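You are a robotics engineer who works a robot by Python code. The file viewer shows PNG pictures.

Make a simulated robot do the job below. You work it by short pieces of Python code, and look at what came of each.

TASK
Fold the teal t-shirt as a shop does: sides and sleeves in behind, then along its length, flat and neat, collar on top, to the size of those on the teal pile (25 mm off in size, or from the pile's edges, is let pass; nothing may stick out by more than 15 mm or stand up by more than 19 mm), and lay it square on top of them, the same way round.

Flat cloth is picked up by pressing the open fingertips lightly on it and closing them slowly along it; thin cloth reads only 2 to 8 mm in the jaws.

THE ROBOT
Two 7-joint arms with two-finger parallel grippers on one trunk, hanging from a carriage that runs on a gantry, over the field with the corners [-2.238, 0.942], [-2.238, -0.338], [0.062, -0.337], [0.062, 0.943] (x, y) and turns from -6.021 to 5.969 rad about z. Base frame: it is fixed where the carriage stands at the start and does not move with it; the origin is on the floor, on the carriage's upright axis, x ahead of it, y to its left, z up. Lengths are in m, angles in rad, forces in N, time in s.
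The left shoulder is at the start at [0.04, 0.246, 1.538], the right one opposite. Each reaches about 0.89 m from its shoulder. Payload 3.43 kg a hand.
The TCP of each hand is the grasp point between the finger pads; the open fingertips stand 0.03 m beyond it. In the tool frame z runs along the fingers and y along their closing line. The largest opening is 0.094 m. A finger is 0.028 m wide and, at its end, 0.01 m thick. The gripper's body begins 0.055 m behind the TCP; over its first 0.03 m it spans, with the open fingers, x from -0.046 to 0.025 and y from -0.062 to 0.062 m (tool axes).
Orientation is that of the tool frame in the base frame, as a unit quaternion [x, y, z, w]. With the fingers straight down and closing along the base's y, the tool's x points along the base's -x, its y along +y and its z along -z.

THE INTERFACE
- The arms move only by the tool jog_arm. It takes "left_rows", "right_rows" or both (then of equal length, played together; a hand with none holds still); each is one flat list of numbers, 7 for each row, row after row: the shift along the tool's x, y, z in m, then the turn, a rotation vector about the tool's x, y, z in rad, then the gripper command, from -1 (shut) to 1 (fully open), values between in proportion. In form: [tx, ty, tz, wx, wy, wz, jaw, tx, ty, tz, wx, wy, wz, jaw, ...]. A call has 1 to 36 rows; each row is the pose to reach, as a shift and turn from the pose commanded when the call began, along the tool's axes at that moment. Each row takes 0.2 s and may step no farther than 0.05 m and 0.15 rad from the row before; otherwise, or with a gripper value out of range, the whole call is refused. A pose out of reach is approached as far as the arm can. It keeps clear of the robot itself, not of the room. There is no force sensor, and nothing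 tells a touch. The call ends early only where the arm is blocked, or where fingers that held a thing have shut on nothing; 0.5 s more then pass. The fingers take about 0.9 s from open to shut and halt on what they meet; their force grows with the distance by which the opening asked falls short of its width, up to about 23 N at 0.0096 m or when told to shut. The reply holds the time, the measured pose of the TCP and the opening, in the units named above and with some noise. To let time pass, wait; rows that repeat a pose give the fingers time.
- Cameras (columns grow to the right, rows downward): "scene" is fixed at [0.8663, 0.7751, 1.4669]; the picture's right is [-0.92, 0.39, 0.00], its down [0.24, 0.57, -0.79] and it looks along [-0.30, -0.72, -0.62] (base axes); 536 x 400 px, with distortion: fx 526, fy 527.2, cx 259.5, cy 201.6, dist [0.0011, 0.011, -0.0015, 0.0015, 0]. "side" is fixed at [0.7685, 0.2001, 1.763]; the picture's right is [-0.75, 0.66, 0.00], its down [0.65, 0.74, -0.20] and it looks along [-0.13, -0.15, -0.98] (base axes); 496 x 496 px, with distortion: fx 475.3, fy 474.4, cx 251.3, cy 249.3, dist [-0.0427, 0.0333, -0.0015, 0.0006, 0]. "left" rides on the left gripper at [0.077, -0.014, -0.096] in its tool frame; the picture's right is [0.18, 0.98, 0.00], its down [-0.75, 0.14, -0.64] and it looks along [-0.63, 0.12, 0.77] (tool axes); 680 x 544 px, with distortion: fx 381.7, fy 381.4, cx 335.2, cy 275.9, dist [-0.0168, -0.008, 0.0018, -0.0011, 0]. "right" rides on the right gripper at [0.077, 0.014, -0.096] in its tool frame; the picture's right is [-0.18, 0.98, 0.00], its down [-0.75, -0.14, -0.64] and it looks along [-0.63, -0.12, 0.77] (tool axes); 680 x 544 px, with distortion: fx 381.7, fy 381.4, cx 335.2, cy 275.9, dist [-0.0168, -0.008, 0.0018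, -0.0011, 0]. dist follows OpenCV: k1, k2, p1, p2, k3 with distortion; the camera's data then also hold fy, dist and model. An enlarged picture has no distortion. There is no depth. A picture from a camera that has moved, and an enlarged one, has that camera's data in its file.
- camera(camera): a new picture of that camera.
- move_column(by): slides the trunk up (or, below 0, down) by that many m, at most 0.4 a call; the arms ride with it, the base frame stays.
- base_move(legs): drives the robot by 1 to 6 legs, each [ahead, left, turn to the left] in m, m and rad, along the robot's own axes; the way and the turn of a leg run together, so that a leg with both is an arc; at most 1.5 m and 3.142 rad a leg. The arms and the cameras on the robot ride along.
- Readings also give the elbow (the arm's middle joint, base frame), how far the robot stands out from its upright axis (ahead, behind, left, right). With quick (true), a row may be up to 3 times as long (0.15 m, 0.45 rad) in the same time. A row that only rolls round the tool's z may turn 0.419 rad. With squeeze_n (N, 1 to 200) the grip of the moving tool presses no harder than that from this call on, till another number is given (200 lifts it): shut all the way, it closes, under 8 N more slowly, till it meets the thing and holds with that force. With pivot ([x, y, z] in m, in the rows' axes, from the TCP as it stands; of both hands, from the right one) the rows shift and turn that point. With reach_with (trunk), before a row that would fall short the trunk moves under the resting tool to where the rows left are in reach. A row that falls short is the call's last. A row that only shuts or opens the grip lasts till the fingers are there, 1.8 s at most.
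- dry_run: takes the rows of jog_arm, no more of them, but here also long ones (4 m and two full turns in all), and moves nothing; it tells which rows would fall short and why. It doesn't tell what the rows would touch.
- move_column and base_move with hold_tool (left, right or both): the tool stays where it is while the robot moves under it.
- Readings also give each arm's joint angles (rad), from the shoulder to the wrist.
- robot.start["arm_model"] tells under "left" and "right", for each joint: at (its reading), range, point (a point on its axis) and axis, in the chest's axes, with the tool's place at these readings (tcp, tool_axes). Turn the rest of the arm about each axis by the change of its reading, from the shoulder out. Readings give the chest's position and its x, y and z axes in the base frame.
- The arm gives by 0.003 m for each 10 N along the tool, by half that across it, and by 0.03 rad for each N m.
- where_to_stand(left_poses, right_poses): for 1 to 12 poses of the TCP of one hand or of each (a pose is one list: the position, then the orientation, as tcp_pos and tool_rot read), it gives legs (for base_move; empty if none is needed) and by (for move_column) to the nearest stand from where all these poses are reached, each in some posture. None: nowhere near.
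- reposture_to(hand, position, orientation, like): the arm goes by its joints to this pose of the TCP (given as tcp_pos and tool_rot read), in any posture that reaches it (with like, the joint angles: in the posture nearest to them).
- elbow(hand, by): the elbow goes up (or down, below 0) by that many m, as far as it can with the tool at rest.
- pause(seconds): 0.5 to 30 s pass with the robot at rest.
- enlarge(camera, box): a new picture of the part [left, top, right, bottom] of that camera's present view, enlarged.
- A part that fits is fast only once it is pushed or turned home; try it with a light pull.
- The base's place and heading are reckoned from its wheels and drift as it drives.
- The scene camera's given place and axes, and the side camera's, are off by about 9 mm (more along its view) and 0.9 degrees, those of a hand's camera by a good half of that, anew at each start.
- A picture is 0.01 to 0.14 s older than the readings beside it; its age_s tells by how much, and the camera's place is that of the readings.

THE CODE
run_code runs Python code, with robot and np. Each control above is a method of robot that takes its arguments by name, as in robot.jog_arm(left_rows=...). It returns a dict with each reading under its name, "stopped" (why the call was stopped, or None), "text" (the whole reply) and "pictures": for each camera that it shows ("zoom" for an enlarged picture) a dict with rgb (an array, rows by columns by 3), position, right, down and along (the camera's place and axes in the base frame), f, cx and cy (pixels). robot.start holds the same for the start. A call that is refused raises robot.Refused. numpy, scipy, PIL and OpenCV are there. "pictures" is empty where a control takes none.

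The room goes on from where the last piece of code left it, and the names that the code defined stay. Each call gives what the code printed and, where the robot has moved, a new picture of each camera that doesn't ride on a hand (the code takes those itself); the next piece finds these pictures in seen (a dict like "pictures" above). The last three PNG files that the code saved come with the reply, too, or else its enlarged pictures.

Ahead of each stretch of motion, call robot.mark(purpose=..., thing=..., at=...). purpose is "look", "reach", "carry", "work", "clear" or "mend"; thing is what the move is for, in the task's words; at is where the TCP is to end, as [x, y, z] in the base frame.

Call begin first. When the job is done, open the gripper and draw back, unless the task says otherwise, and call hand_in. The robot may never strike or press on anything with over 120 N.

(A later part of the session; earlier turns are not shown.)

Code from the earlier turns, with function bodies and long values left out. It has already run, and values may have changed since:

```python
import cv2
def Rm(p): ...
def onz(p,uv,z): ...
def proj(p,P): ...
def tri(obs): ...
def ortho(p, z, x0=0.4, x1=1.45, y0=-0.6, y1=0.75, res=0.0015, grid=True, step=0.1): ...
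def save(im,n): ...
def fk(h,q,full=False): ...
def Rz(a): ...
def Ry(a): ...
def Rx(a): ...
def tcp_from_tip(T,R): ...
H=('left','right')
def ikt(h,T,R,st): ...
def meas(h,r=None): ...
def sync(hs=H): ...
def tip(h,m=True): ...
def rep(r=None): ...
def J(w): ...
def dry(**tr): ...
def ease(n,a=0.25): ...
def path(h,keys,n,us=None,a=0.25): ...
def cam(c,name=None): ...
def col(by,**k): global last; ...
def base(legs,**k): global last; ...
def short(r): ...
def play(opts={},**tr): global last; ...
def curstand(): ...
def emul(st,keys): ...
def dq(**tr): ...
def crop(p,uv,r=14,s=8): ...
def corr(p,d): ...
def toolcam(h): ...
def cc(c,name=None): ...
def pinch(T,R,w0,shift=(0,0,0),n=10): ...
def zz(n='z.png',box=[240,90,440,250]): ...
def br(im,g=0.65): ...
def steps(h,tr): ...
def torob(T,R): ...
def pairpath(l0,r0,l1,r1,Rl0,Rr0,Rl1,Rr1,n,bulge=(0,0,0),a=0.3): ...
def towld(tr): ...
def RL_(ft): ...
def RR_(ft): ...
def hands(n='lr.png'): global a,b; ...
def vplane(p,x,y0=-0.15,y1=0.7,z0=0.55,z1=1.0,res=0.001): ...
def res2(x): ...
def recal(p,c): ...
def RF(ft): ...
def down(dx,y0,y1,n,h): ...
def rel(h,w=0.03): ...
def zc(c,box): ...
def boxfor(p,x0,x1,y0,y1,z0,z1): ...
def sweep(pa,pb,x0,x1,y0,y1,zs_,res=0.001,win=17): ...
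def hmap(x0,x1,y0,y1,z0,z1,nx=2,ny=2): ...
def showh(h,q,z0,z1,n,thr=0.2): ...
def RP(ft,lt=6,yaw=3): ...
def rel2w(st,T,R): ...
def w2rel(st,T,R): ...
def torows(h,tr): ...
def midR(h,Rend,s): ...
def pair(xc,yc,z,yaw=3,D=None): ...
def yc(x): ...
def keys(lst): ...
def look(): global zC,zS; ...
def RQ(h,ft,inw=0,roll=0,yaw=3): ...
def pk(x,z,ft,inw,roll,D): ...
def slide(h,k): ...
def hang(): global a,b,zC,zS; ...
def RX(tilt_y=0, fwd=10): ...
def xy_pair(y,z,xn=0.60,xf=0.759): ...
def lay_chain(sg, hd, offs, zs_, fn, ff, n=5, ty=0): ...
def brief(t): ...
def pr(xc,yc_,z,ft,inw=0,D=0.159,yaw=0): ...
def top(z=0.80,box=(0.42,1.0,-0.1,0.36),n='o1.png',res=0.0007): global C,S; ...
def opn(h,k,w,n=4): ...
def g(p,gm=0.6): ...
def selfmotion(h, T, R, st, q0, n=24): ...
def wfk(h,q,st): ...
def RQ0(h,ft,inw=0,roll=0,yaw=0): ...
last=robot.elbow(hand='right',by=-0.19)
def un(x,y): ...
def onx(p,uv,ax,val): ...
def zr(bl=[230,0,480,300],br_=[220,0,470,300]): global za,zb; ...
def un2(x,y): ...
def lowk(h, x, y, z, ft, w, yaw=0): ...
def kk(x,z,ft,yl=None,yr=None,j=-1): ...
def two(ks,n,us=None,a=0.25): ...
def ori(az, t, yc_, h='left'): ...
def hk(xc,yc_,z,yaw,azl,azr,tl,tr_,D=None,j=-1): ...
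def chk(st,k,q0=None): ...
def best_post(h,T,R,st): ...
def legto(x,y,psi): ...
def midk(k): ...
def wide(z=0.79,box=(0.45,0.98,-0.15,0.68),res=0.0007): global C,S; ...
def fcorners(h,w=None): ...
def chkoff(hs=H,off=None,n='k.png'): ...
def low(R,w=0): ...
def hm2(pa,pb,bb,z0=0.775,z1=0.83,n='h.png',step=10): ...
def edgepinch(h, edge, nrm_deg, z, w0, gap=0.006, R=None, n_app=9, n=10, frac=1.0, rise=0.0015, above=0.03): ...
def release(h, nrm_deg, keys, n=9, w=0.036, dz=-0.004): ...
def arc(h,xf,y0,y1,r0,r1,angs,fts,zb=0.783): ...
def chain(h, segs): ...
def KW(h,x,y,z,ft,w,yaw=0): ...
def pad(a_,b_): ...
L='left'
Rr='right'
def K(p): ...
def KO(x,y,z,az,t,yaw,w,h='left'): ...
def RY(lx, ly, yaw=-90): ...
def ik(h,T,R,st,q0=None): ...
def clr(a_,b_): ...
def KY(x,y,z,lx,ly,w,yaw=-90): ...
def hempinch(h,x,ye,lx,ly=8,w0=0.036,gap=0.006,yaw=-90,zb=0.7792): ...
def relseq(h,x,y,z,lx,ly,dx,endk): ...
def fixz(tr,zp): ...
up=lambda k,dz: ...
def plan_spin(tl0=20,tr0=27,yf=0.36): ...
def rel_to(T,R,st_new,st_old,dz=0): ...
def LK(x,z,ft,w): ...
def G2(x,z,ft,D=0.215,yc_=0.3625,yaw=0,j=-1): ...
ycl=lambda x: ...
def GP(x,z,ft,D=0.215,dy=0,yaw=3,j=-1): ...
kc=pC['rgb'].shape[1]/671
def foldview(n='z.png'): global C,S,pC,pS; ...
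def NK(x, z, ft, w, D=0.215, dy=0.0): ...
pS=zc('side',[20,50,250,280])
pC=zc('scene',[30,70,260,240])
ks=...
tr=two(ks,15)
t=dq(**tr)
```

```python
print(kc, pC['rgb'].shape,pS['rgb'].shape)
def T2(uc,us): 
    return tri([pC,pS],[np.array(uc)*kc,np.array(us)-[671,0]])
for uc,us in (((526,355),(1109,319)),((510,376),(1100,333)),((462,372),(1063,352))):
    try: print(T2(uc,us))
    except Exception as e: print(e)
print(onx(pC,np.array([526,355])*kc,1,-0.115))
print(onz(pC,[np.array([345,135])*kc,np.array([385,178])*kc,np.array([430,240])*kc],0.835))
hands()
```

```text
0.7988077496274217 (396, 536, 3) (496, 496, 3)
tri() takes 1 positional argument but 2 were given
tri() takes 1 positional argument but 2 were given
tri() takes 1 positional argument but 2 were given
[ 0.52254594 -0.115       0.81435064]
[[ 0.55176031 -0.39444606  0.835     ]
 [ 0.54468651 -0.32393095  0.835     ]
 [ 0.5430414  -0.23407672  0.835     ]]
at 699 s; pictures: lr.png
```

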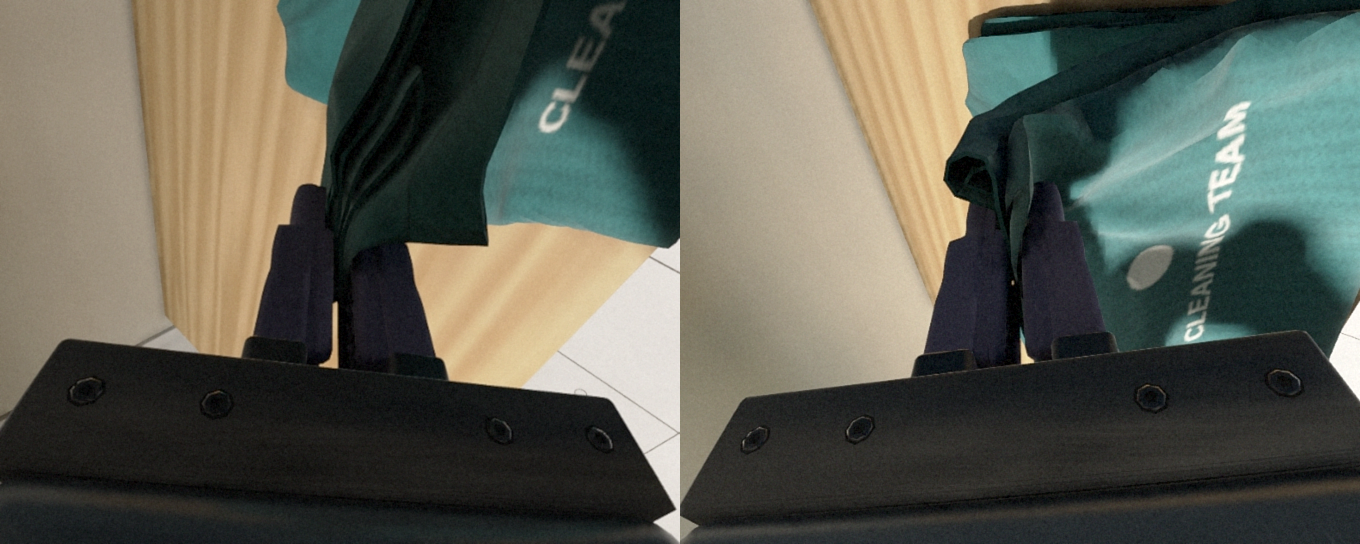

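```python
def T2(uc,us): 
    X,e=tri([(pC,np.array(uc)*kc),(pS,np.array(us)-[671,0])]);return X.round(4),np.round(e,4)
for uc,us in (((526,355),(1109,319)),((510,376),(1100,333)),((462,372),(1063,352)),((377,373),(1000,408))):
    print(T2(uc,us))
p1=zc('scene',[205,140,260,195]);p2=zc('side',[195,125,250,180])
save(np.hstack([cv2.resize(g(p1,0.5),(600,600)),cv2.resize(g(p2,0.5),(600,600))]),'z.png')
```

```text
(array([ 0.5228, -0.1177,  0.8124]), array([0.0012, 0.0012]))
(array([ 0.532 , -0.1187,  0.7986]), array([0.0001, 0.0001]))
(array([ 0.5624, -0.1219,  0.8075]), array([0.0002, 0.0002]))
(array([ 0.6219, -0.1116,  0.8283]), array([0.0029, 0.0029]))
at 699 s; pictures: z.png
```

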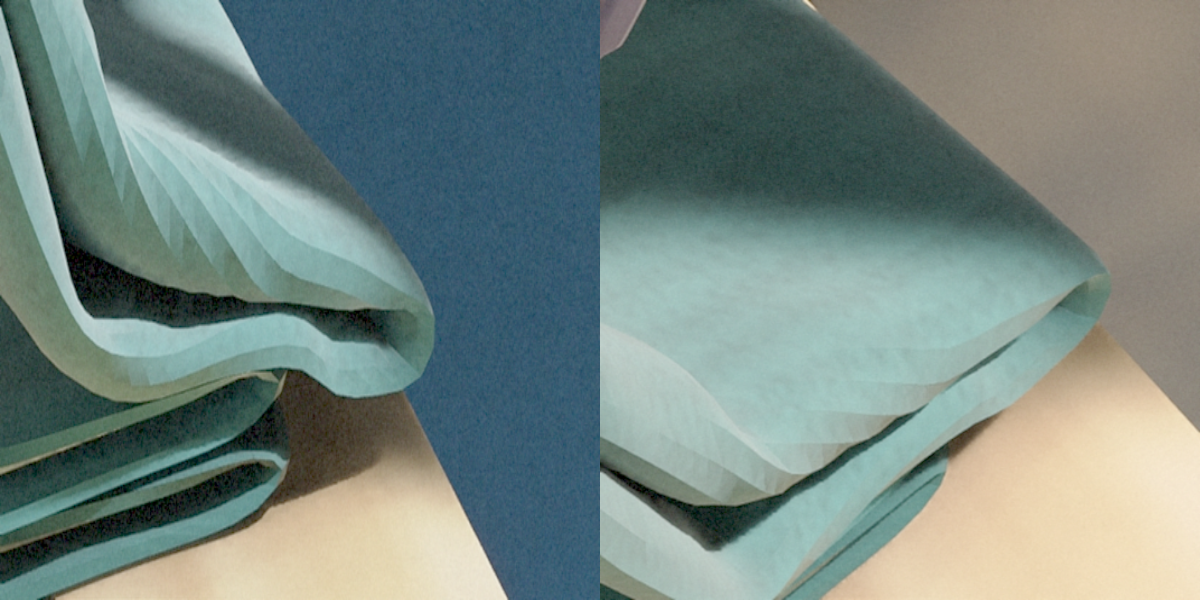

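```python
tr=two([GP(0.676,1.024,41,dy=0.004),GP(0.702,1.014,39,dy=0.004)],8)
t=dq(**tr);print(brief(t))
if 'every row' in t:
    robot.mark(purpose='carry',thing='folded teal t-shirt, its fold drawn up to the edge of the pile',at=[0.683,-0.245,1.037])
    play(**tr);rep();foldview()
```

```text
every row is in reach
t 700.9 stopped None base [-0.0498, -0.1245, 0.002] chest [-0.0491, -0.1234, 1.3659] out [0.77, 0.09, 0.32, 0.34]
  left tip [ 0.6957 -0.1378  1.0137] err [-0.7 -0.3 -0.3] rot err [-0.001 -0.003  0.001] w 0.0097 q [0.812, -0.227, -0.595, 0.909, 0.339, -1.14, 1.927] el [0.245, 0.031, 1.16]
  right tip [ 0.7072 -0.3525  1.014 ] err [-0.4 -0.2  0.1] rot err [ 0.     0.003 -0.003] w 0.009 q [0.63, 0.049, -0.044, 1.239, -0.199, -1.182, -1.377] el [0.217, -0.384, 1.111]
at 702 s; pictures: scene, side, z.png
```

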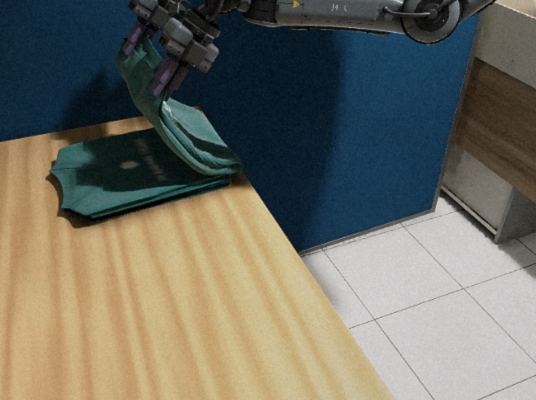

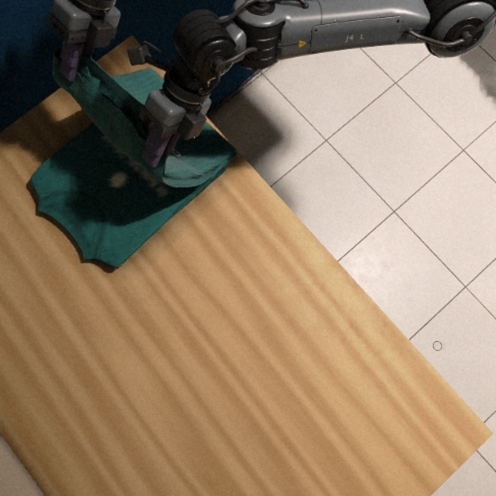

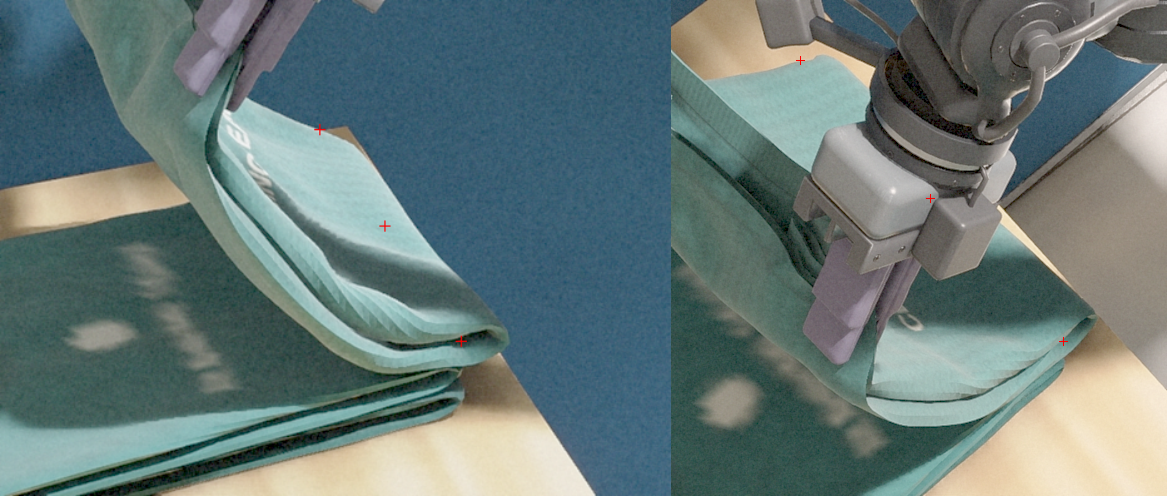

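```python
print('L ext',T2((508,336),(1096,321)))
print('L low',T2((490,357),(1085,336)))
print('R ext',T2((358,146),(826,57)))
p1=zc('scene',[170,85,260,195]);p2=zc('side',[120,50,250,180])
print(p1['rgb'].shape,p2['rgb'].shape)
a=g(p1,0.5);b=g(p2,0.5)
save(np.hstack([cv2.resize(a,(int(a.shape[1]*700/a.shape[0]),700)),cv2.resize(b,(700,700))]),'z.png')
```

```text
L ext (array([ 0.535 , -0.1165,  0.8303]), array([0.0013, 0.0013]))
L low (array([ 0.5454, -0.1178,  0.8169]), array([0.0003, 0.0003]))
R ext (array([ 0.5473, -0.3936,  0.8251]), array([0.0041, 0.0041]))
(396, 536, 3) (496, 496, 3)
at 702 s; pictures: z.png
```

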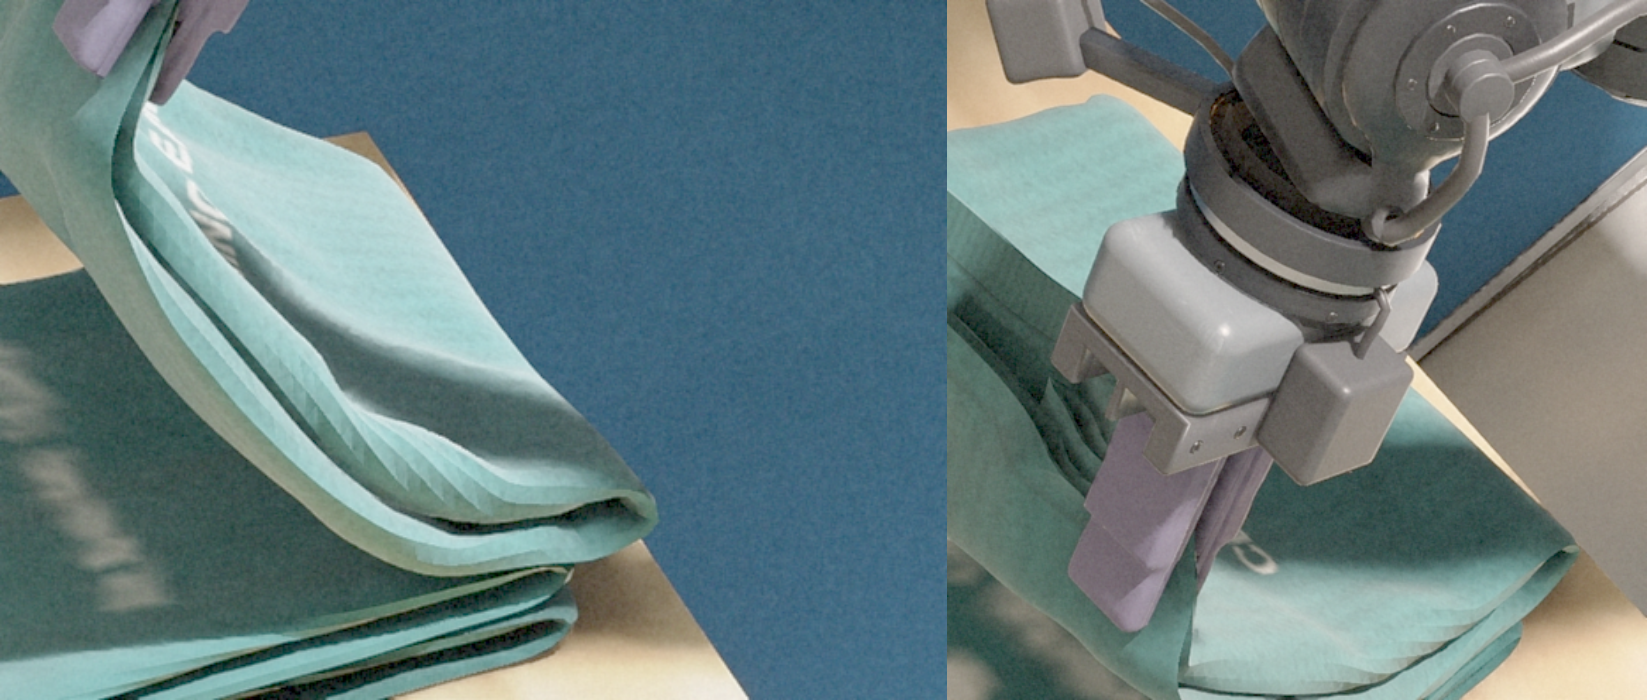

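```python
tr=two([GP(0.726,1.012,38,dy=0.003)],5)
t=dq(**tr);print(brief(t))
if 'every row' in t:
    robot.mark(purpose='carry',thing='folded teal t-shirt, its fold drawn up to the edge of the pile',at=[0.708,-0.244,1.036])
    play(**tr);rep();foldview()
```

```text
every row is in reach
t 703.2 stopped None base [-0.0498, -0.1245, 0.002] chest [-0.0491, -0.1234, 1.3659] out [0.79, 0.09, 0.32, 0.34]
  left tip [ 0.7197 -0.1375  1.0112] err [-0.7 -0.4 -0.8] rot err [ 0.001 -0.001  0.002] w 0.0097 q [0.916, -0.279, -0.52, 0.7, 0.276, -1.059, 1.944] el [0.262, 0.016, 1.192]
  right tip [ 0.7314 -0.3518  1.0122] err [-0.2 -0.   0.3] rot err [ 0.002  0.002 -0.002] w 0.009 q [0.726, 0.047, -0.056, 1.084, -0.192, -1.136, -1.381] el [0.24, -0.383, 1.1331]
at 704 s; pictures: scene, side, z.png
```

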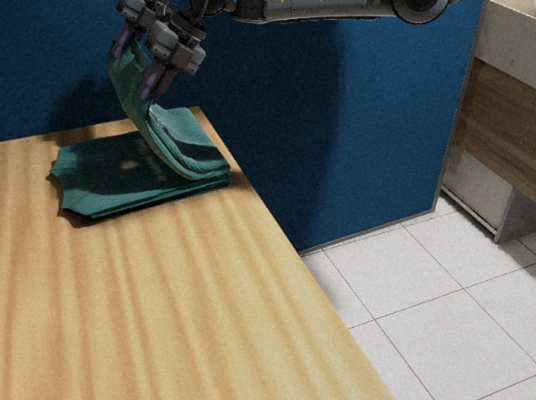

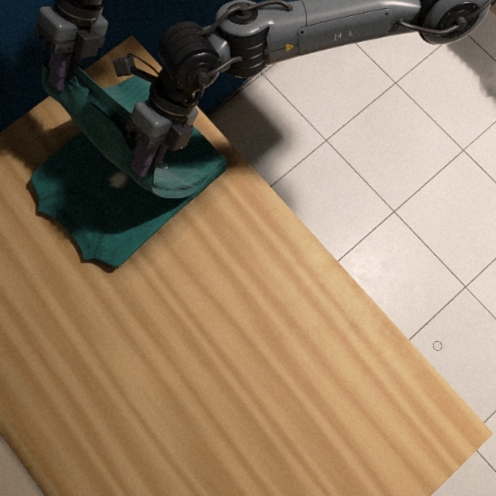

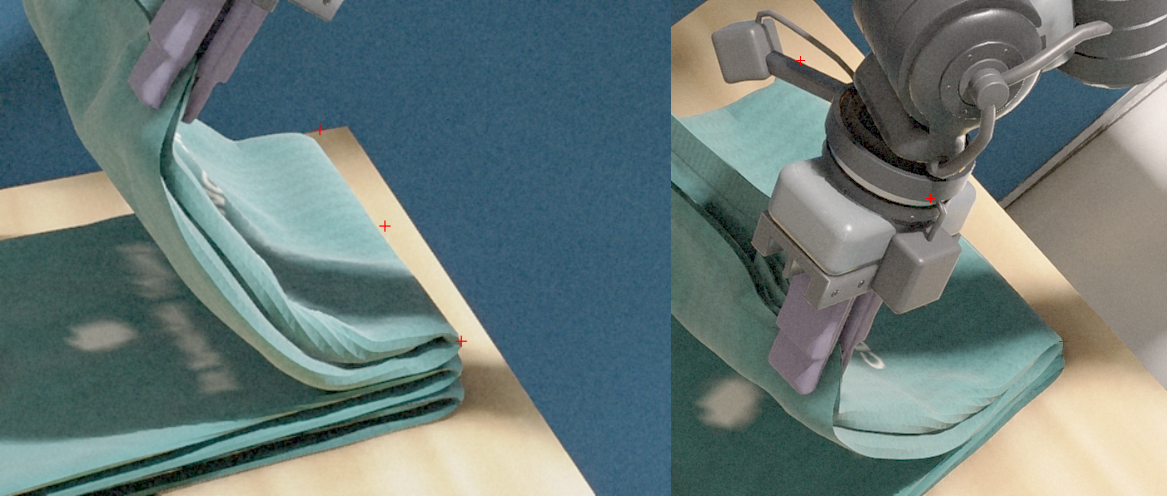

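```python
print('L ext',T2((460,345),(1061,340)))
print('R ext',onz(pC,[np.array([316,142])*kc,np.array([380,238])*kc],0.835).round(4))
hands()
```

```text
L ext (array([ 0.5624, -0.1229,  0.8268]), array([0.0001, 0.0001]))
R ext [[ 0.574  -0.3919  0.835 ]
 [ 0.5725 -0.2486  0.835 ]]
at 704 s; pictures: lr.png
```

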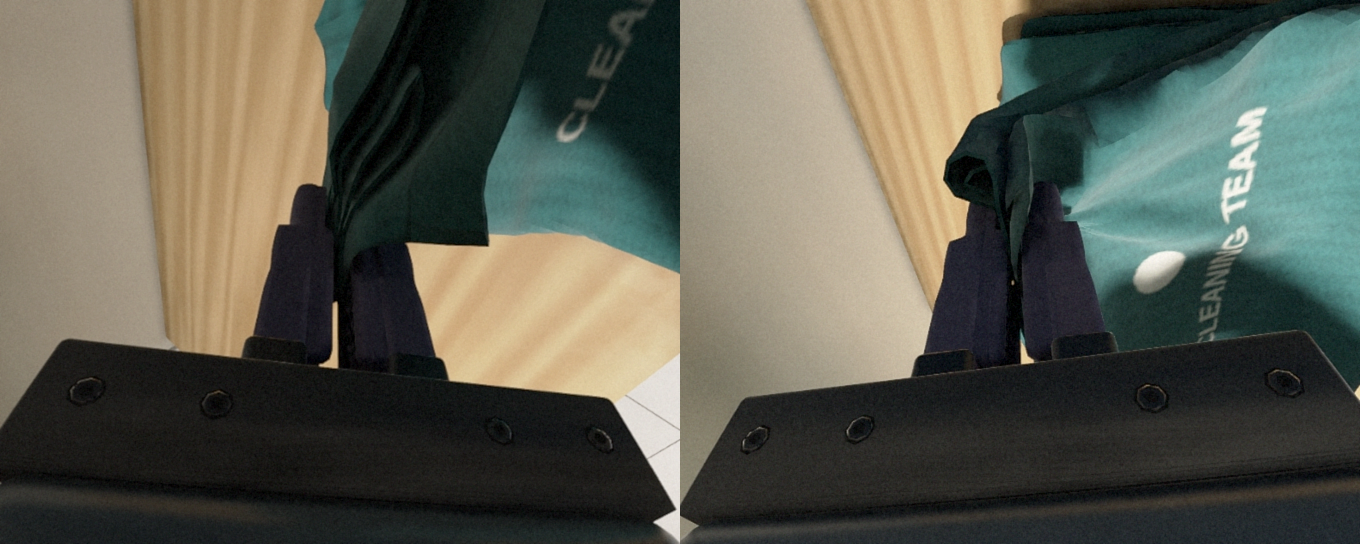

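```python
robot.mark(purpose='carry',thing='folded teal t-shirt, laid forward onto the pile',at=[0.757,-0.242,0.955])
col(-0.03)
base([legto(0.056,-0.19,-0.02)],hold_tool='both');rep()
tr=two([GP(0.752,0.962,35,dy=0.003),GP(0.773,0.928,32,dy=0.003)],7)
t=dq(**tr);print(brief(t))
if 'every row' in t and not last['stopped']:
    play(**tr);rep()
foldview()
```

```text
col None
base None
t 708.2 stopped None base [0.0583, -0.1886, -0.019] chest [0.0562, -0.188, 1.3351] out [0.69, 0.09, 0.32, 0.31]
  left tip [ 0.7189 -0.1359  0.9819] err [0. 0. 0.] rot err [0. 0. 0.] w 0.0097 q [0.548, 0.04, -0.658, 1.487, 0.421, -1.388, 1.874] el [0.299, 0.048, 1.059]
  right tip [ 0.7311 -0.3508  0.9817] err [0. 0. 0.] rot err [0. 0. 0.] w 0.009 q [0.436, 0.035, -0.234, 1.564, -0.105, -1.325, -1.292] el [0.263, -0.443, 1.041]
every row is in reach
t 710.3 stopped None base [0.0584, -0.1886, -0.019] chest [0.0562, -0.1882, 1.3351] out [0.74, 0.09, 0.31, 0.3]
  left tip [ 0.7673 -0.1348  0.9277] err [ 0.  -0.5 -0.2] rot err [-0.002  0.002  0.005] w 0.0097 q [0.641, -0.112, -0.463, 1.11, 0.295, -1.241, 1.827] el [0.323, 0.002, 1.083]
  right tip [ 0.7788 -0.349   0.9274] err [ 0.2  0.1 -0.5] rot err [-0.     0.002 -0.001] w 0.0086 q [0.609, -0.007, -0.222, 1.173, -0.119, -1.215, -1.297] el [0.311, -0.43, 1.075]
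at 710 s; pictures: scene, side, z.png
```

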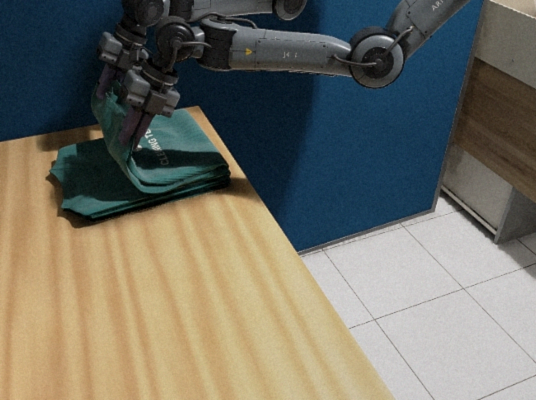

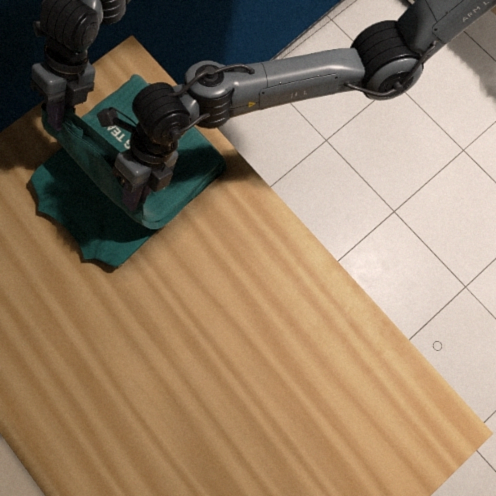

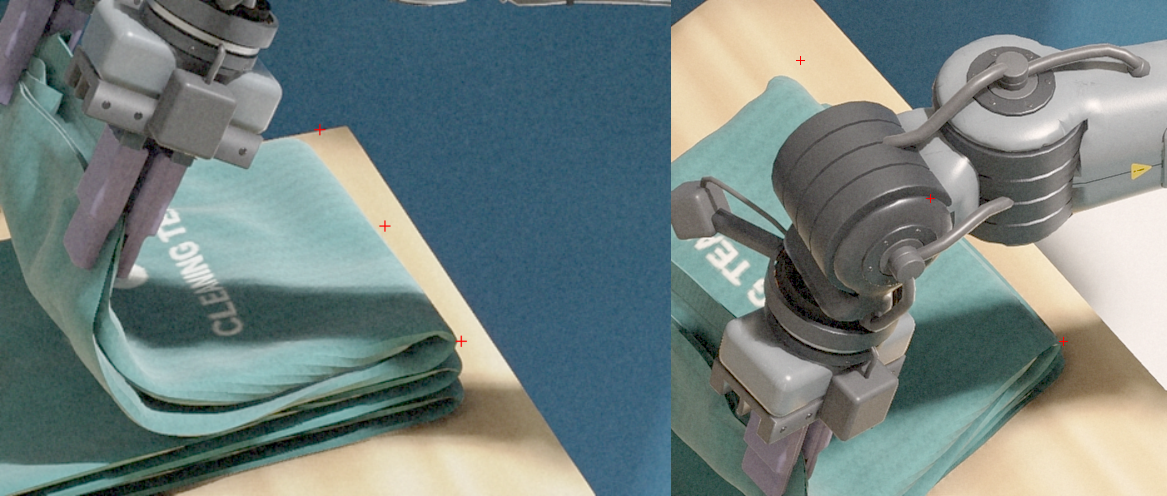

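```python
robot.mark(purpose='carry',thing='folded teal t-shirt, collar end laid onto the pile',at=[0.807,-0.239,0.884])
col(-0.175,hold_tool='both');rep()
tr=two([GP(0.798,0.891,27,dy=0.003),GP(0.817,0.856,20,dy=0.003)],8)
t=dq(**tr);print(brief(t))
if 'every row' in t and not last['stopped']:
    play(**tr);rep()
def wview(n='z.png'):
    global pC,pS
    pC=zc('scene',[30,85,250,245]);pS=zc('side',[10,50,250,290])
    a=g(pC,0.5);b=g(pS,0.5)
    save(np.hstack([cv2.resize(a,(int(a.shape[1]*700/a.shape[0]),700),interpolation=cv2.INTER_CUBIC),cv2.resize(b,(700,700),interpolation=cv2.INTER_CUBIC)]),n)
foldview('f.png');wview()
```

```text
col None
t 713.6 stopped None base [0.0584, -0.1886, -0.019] chest [0.0562, -0.1883, 1.16] out [0.74, 0.09, 0.31, 0.31]
  left tip [ 0.7674 -0.1341  0.9289] err [0. 0. 0.] rot err [0. 0. 0.] w 0.0097 q [0.831, -0.084, -0.476, 1.333, 0.298, -1.637, 1.815] el [0.367, 0.009, 0.954]
  right tip [ 0.7784 -0.349   0.9291] err [0. 0. 0.] rot err [0. 0. 0.] w 0.0086 q [0.775, -0.073, -0.119, 1.388, -0.171, -1.609, -1.328] el [0.351, -0.411, 0.941]
every row is in reach
t 716.1 stopped None base [0.0584, -0.1886, -0.019] chest [0.0564, -0.1883, 1.1601] out [0.79, 0.09, 0.31, 0.31]
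  left tip [ 0.8115 -0.1321  0.8555] err [ 0.1 -0.3 -0.5] rot err [ 0.003 -0.001 -0.006] w 0.0097 q [1.016, -0.213, -0.269, 0.766, 0.215, -1.466, 1.759] el [0.395, -0.028, 1.012]
  right tip [ 0.8232 -0.3473  0.8555] err [ 0.6 -0.7 -0.5] rot err [-0.001  0.001 -0.004] w 0.009 q [1.012, -0.091, -0.11, 0.798, -0.154, -1.461, -1.339] el [0.395, -0.407, 1.008]
at 717 s; pictures: scene, side, f.png, z.png
```

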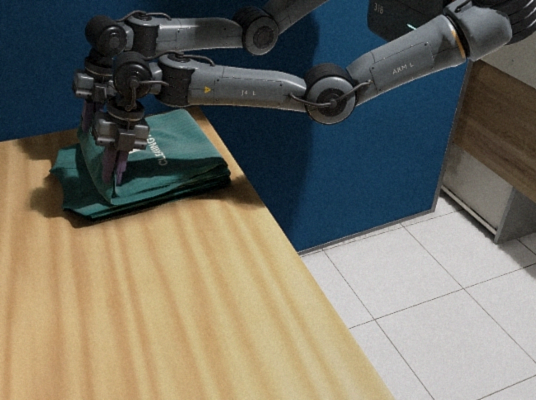

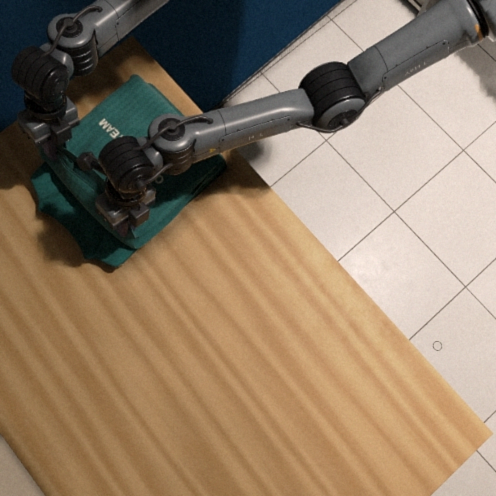

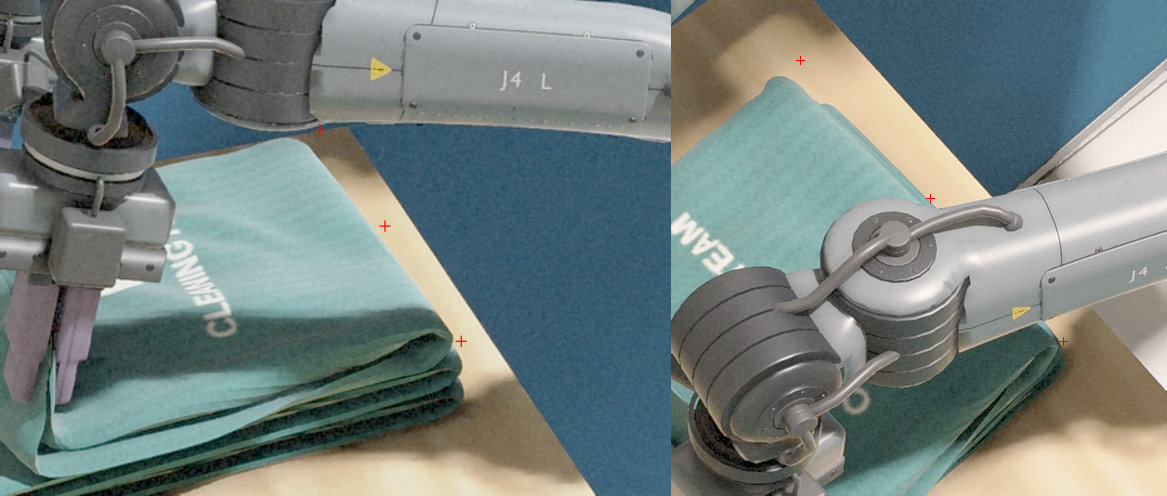

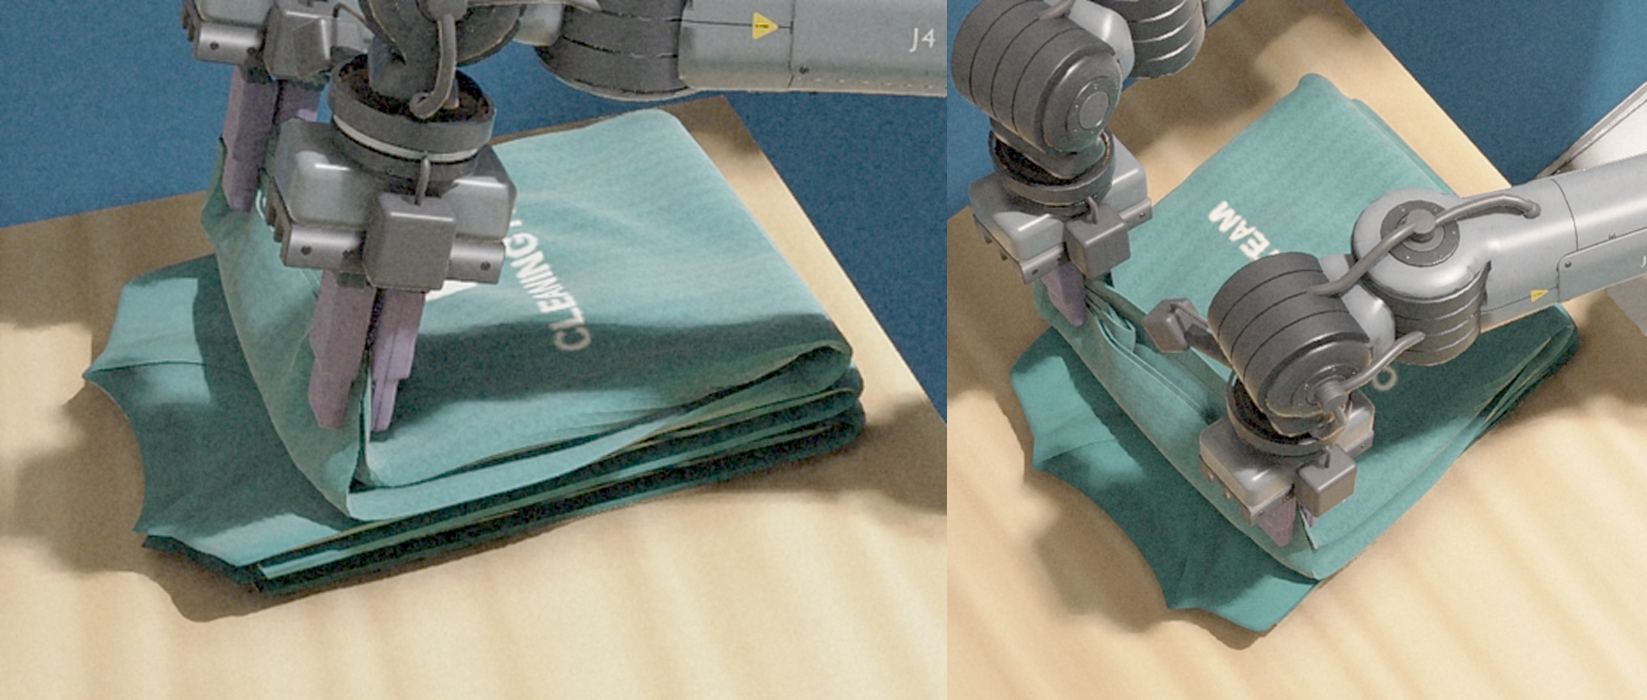

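```python
foldview('f.png')
print('L ext',T2((454,346),(1054,340)))
print('L top',T2((435,333),(1046,329)))
print('R horn',T2((288,139),(778,77)))
print('print C',T2((225,330),(855,405)))
wview()
k1=pC['rgb'].shape[0]/700;k2=pS['rgb'].shape[0]/700;off=int(pC['rgb'].shape[1]*700/pC['rgb'].shape[0])
def TW(uc,us):
    X,e=tri([(pC,np.array(uc)*k1),(pS,(np.array(us)-[off,0])*k2)]);return X.round(4),np.round(e,4)
print(off,TW((350,515),(1320,577)),TW((140,532),(1170,607)),TW((85,378),(1036,468)),TW((255,566),(1265,628)))
hands()
```

```text
L ext (array([ 0.5652, -0.1269,  0.8243]), array([0.0001, 0.0001]))
L top (array([ 0.57  , -0.1348,  0.8311]), array([0.0042, 0.0042]))
R horn (array([ 0.5913, -0.3952,  0.8395]), array([0.0018, 0.0018]))
print C (array([ 0.6964, -0.1721,  0.8404]), array([0.0017, 0.0017]))
947 (array([ 0.8207, -0.0964,  0.8228]), array([0.0012, 0.0012])) (array([ 0.9152, -0.1572,  0.7961]), array([0.0007, 0.0007])) (array([ 0.928 , -0.3047,  0.794 ]), array([0.0005, 0.0005])) (array([ 0.8701, -0.0973,  0.8066]), array([0.0024, 0.0024]))
at 717 s; pictures: f.png, z.png, lr.png
```

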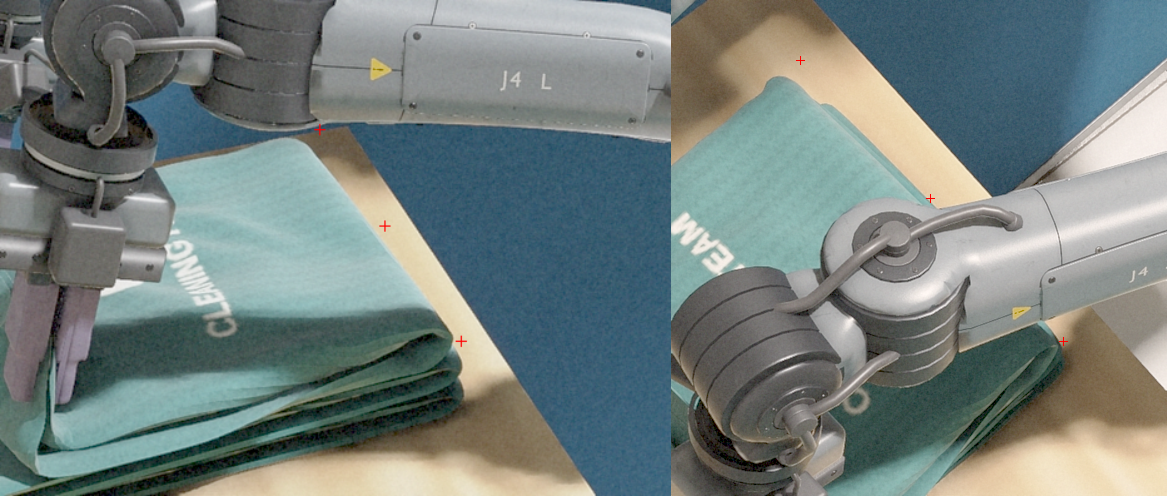

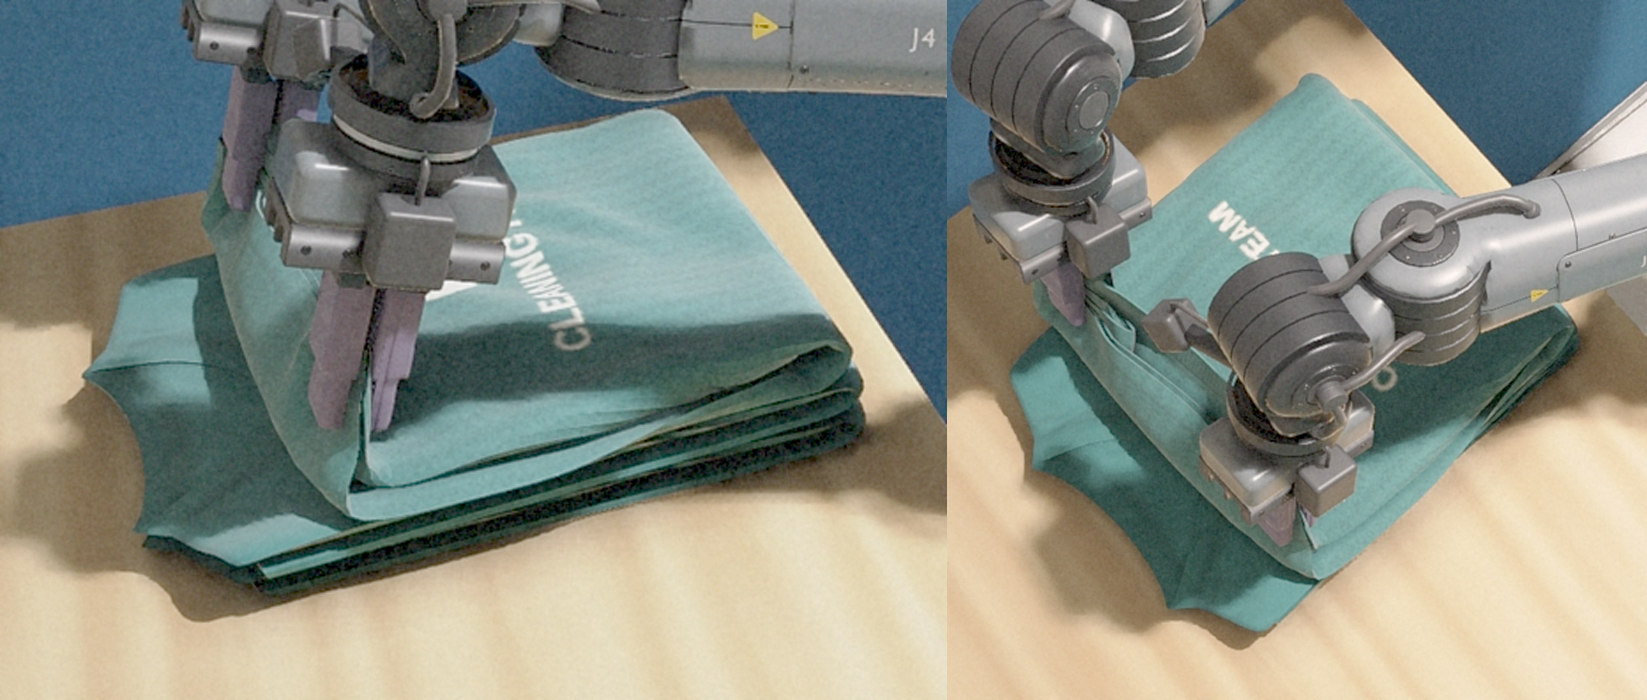

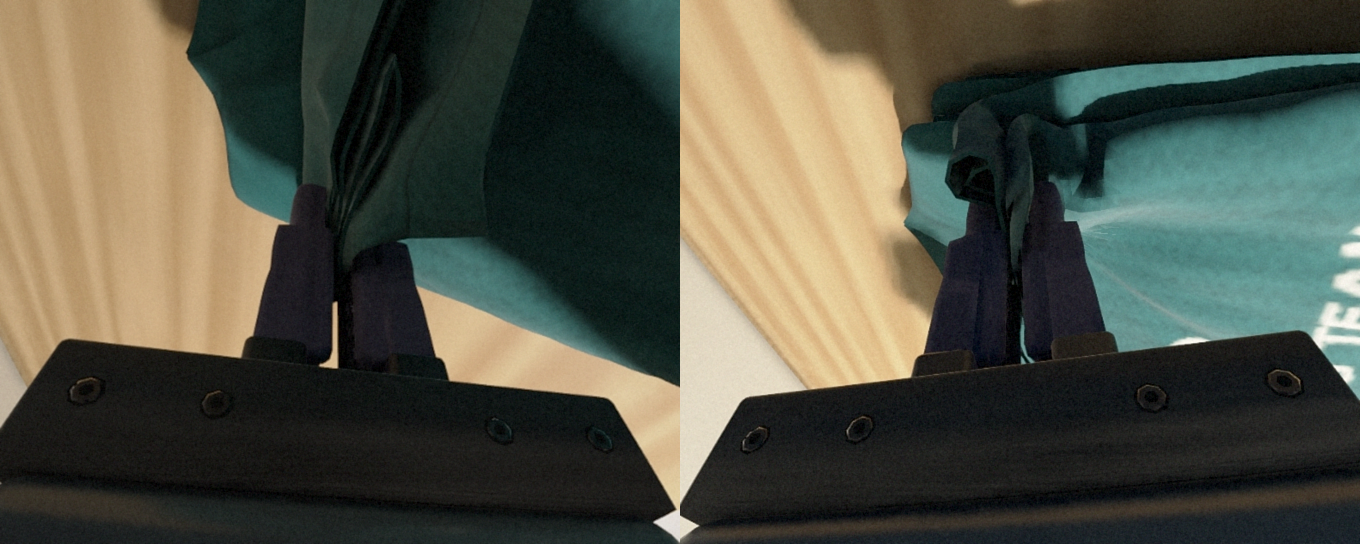

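```python
for ft in (15,17,19):
    tr=two([GP(0.831,0.834,ft,dy=0.002,yaw=1.2)],6)
    t=dq(**tr);print(ft,brief(t))
    if 'every row' in t: break
if 'every row' in t:
    robot.mark(purpose='carry',thing='folded teal t-shirt, collar end set down on the pile',at=[0.822,-0.239,0.862])
    play(**tr);rep()
foldview('f.png');wview();hands()
```

```text
15 left hand : row 6 (row 6: the arm is stretched; short by 0.003 m and 0.0 rad; the las
17 every row is in reach
t 719.1 stopped None base [0.0584, -0.1886, -0.019] chest [0.0571, -0.1884, 1.1601] out [0.8, 0.09, 0.32, 0.31]
  left tip [ 0.8308 -0.1331  0.8361] err [ 1.9 -1.1  2.1] rot err [-0.002 -0.004 -0.007] w 0.0104 q [1.225, -0.25, -0.152, 0.328, 0.117, -1.278, 1.778] el [0.417, -0.037, 1.079]
  right tip [ 0.8358 -0.3468  0.838 ] err [2.3 0.  3.9] rot err [-0.    -0.007 -0.001] w 0.0094 q [1.136, -0.105, -0.112, 0.524, -0.119, -1.358, -1.339] el [0.411, -0.402, 1.047]
at 721 s; pictures: scene, side, f.png, z.png, lr.png
```

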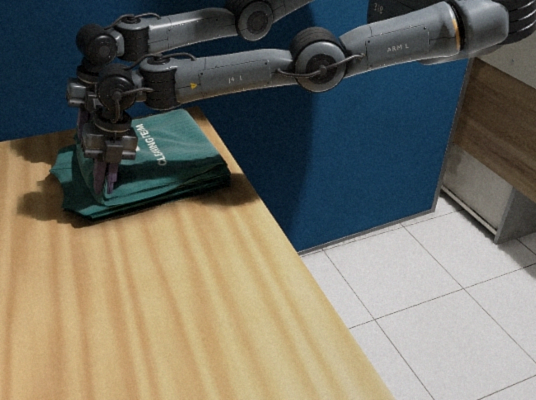

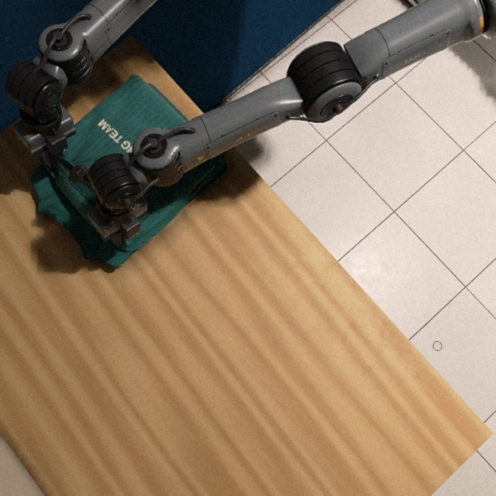

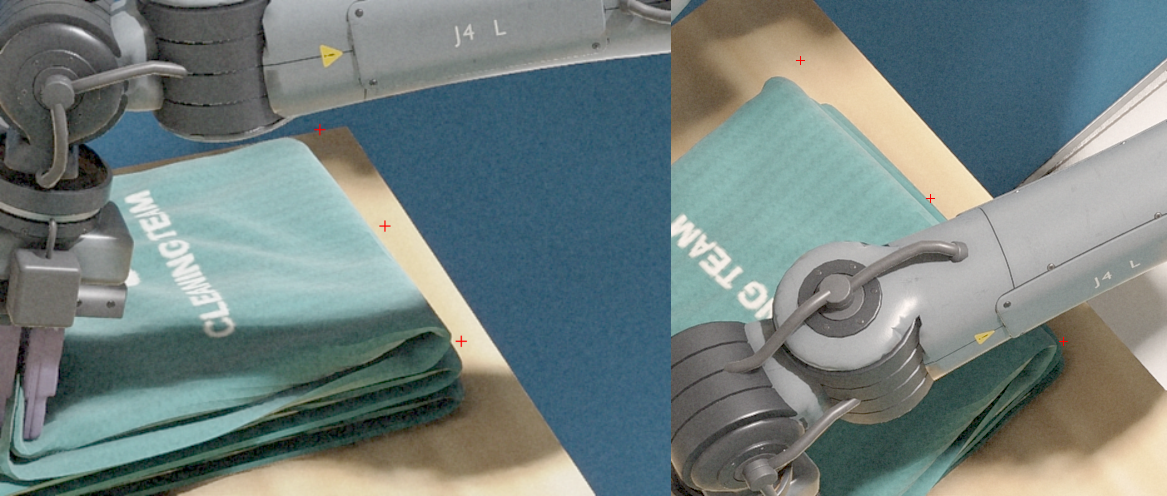

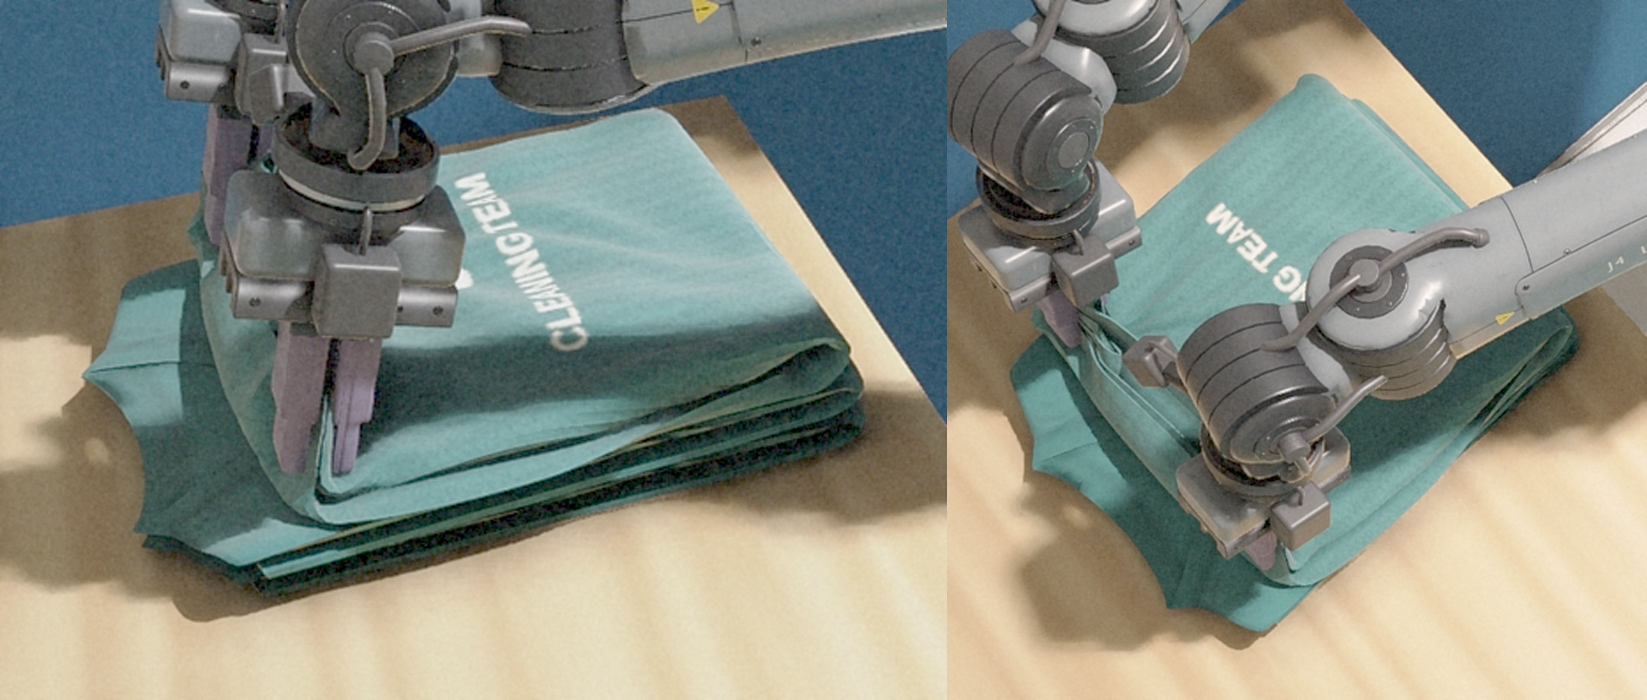

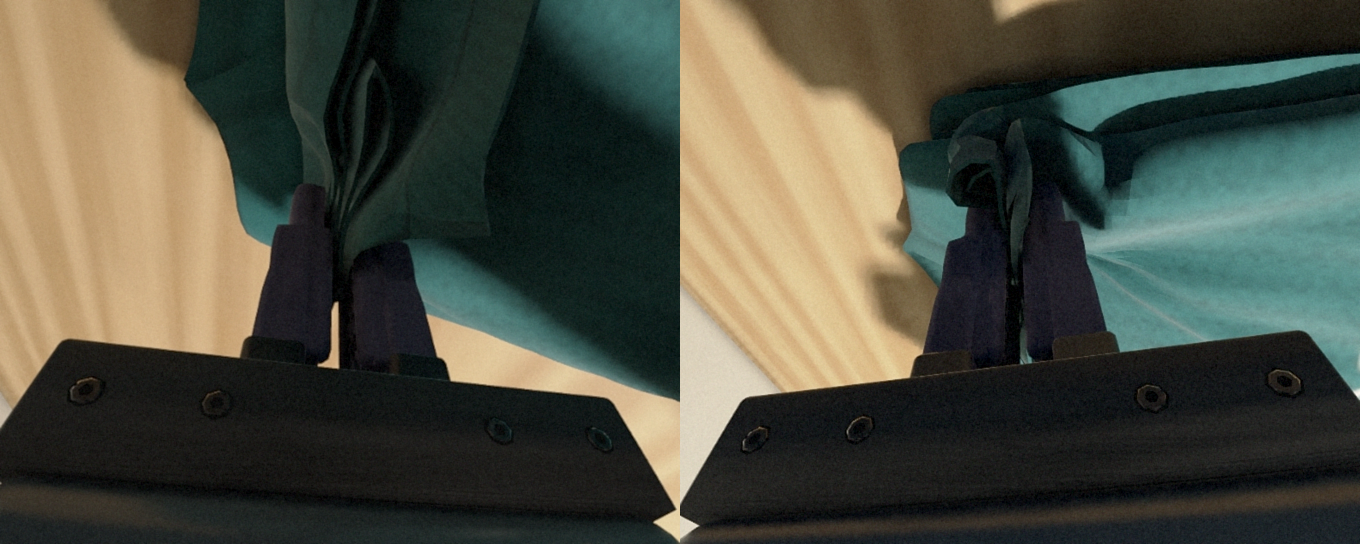

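```python
def NK2(x,z,ft,w,D=0.215,dy=0.002,yaw=1.2):
    l,r=pair(x,ycl(x)+dy,z,yaw,D)
    return {h:lowk(h,p[0],p[1],p[2],ft,w,yaw) for h,p in ((L,l),(Rr,r))}
k0=GP(0.831,0.8375,17,dy=0.002,yaw=1.2)
k1_=GP(0.831,0.8375,17,dy=0.002,yaw=1.2,j=J(0.022))
for ftE in (26,28,30,32):
    tr={h:chain(h,[[k0[h]],[k1_[h]],([NK2(0.827,0.839,ftE,0.076)[h]],7)]) for h in H}
    t=dq(**tr);print(ftE,brief(t))
    if 'every row' in t: break
print([steps(h,tr[h]) for h in H])
if 'every row' in t:
    robot.mark(purpose='clear',thing='folded teal t-shirt on the pile',at=[0.847,-0.238,0.883])
    play(**tr);rep()
wview();hands()
```

```text
26 every row is in reach
[(np.float64(0.0055), 0.028), (np.float64(0.0055), 0.028)]
t 727.6 stopped None base [0.0584, -0.1886, -0.019] chest [0.0562, -0.1884, 1.1601] out [0.85, 0.09, 0.32, 0.31]
  left tip [ 0.8585 -0.1321  0.8547] err [-0.3 -0.7 -0.9] rot err [ 0.002  0.    -0.006] w 0.0763 q [1.189, -0.241, -0.197, 0.417, 0.152, -1.183, 1.766] el [0.415, -0.035, 1.066]
  right tip [ 0.8633 -0.3467  0.8544] err [-0.1 -0.3 -1.3] rot err [-0.002 -0.001 -0.004] w 0.0756 q [1.121, -0.093, -0.154, 0.571, -0.106, -1.236, -1.326] el [0.409, -0.405, 1.041]
at 728 s; pictures: scene, side, z.png, lr.png
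```

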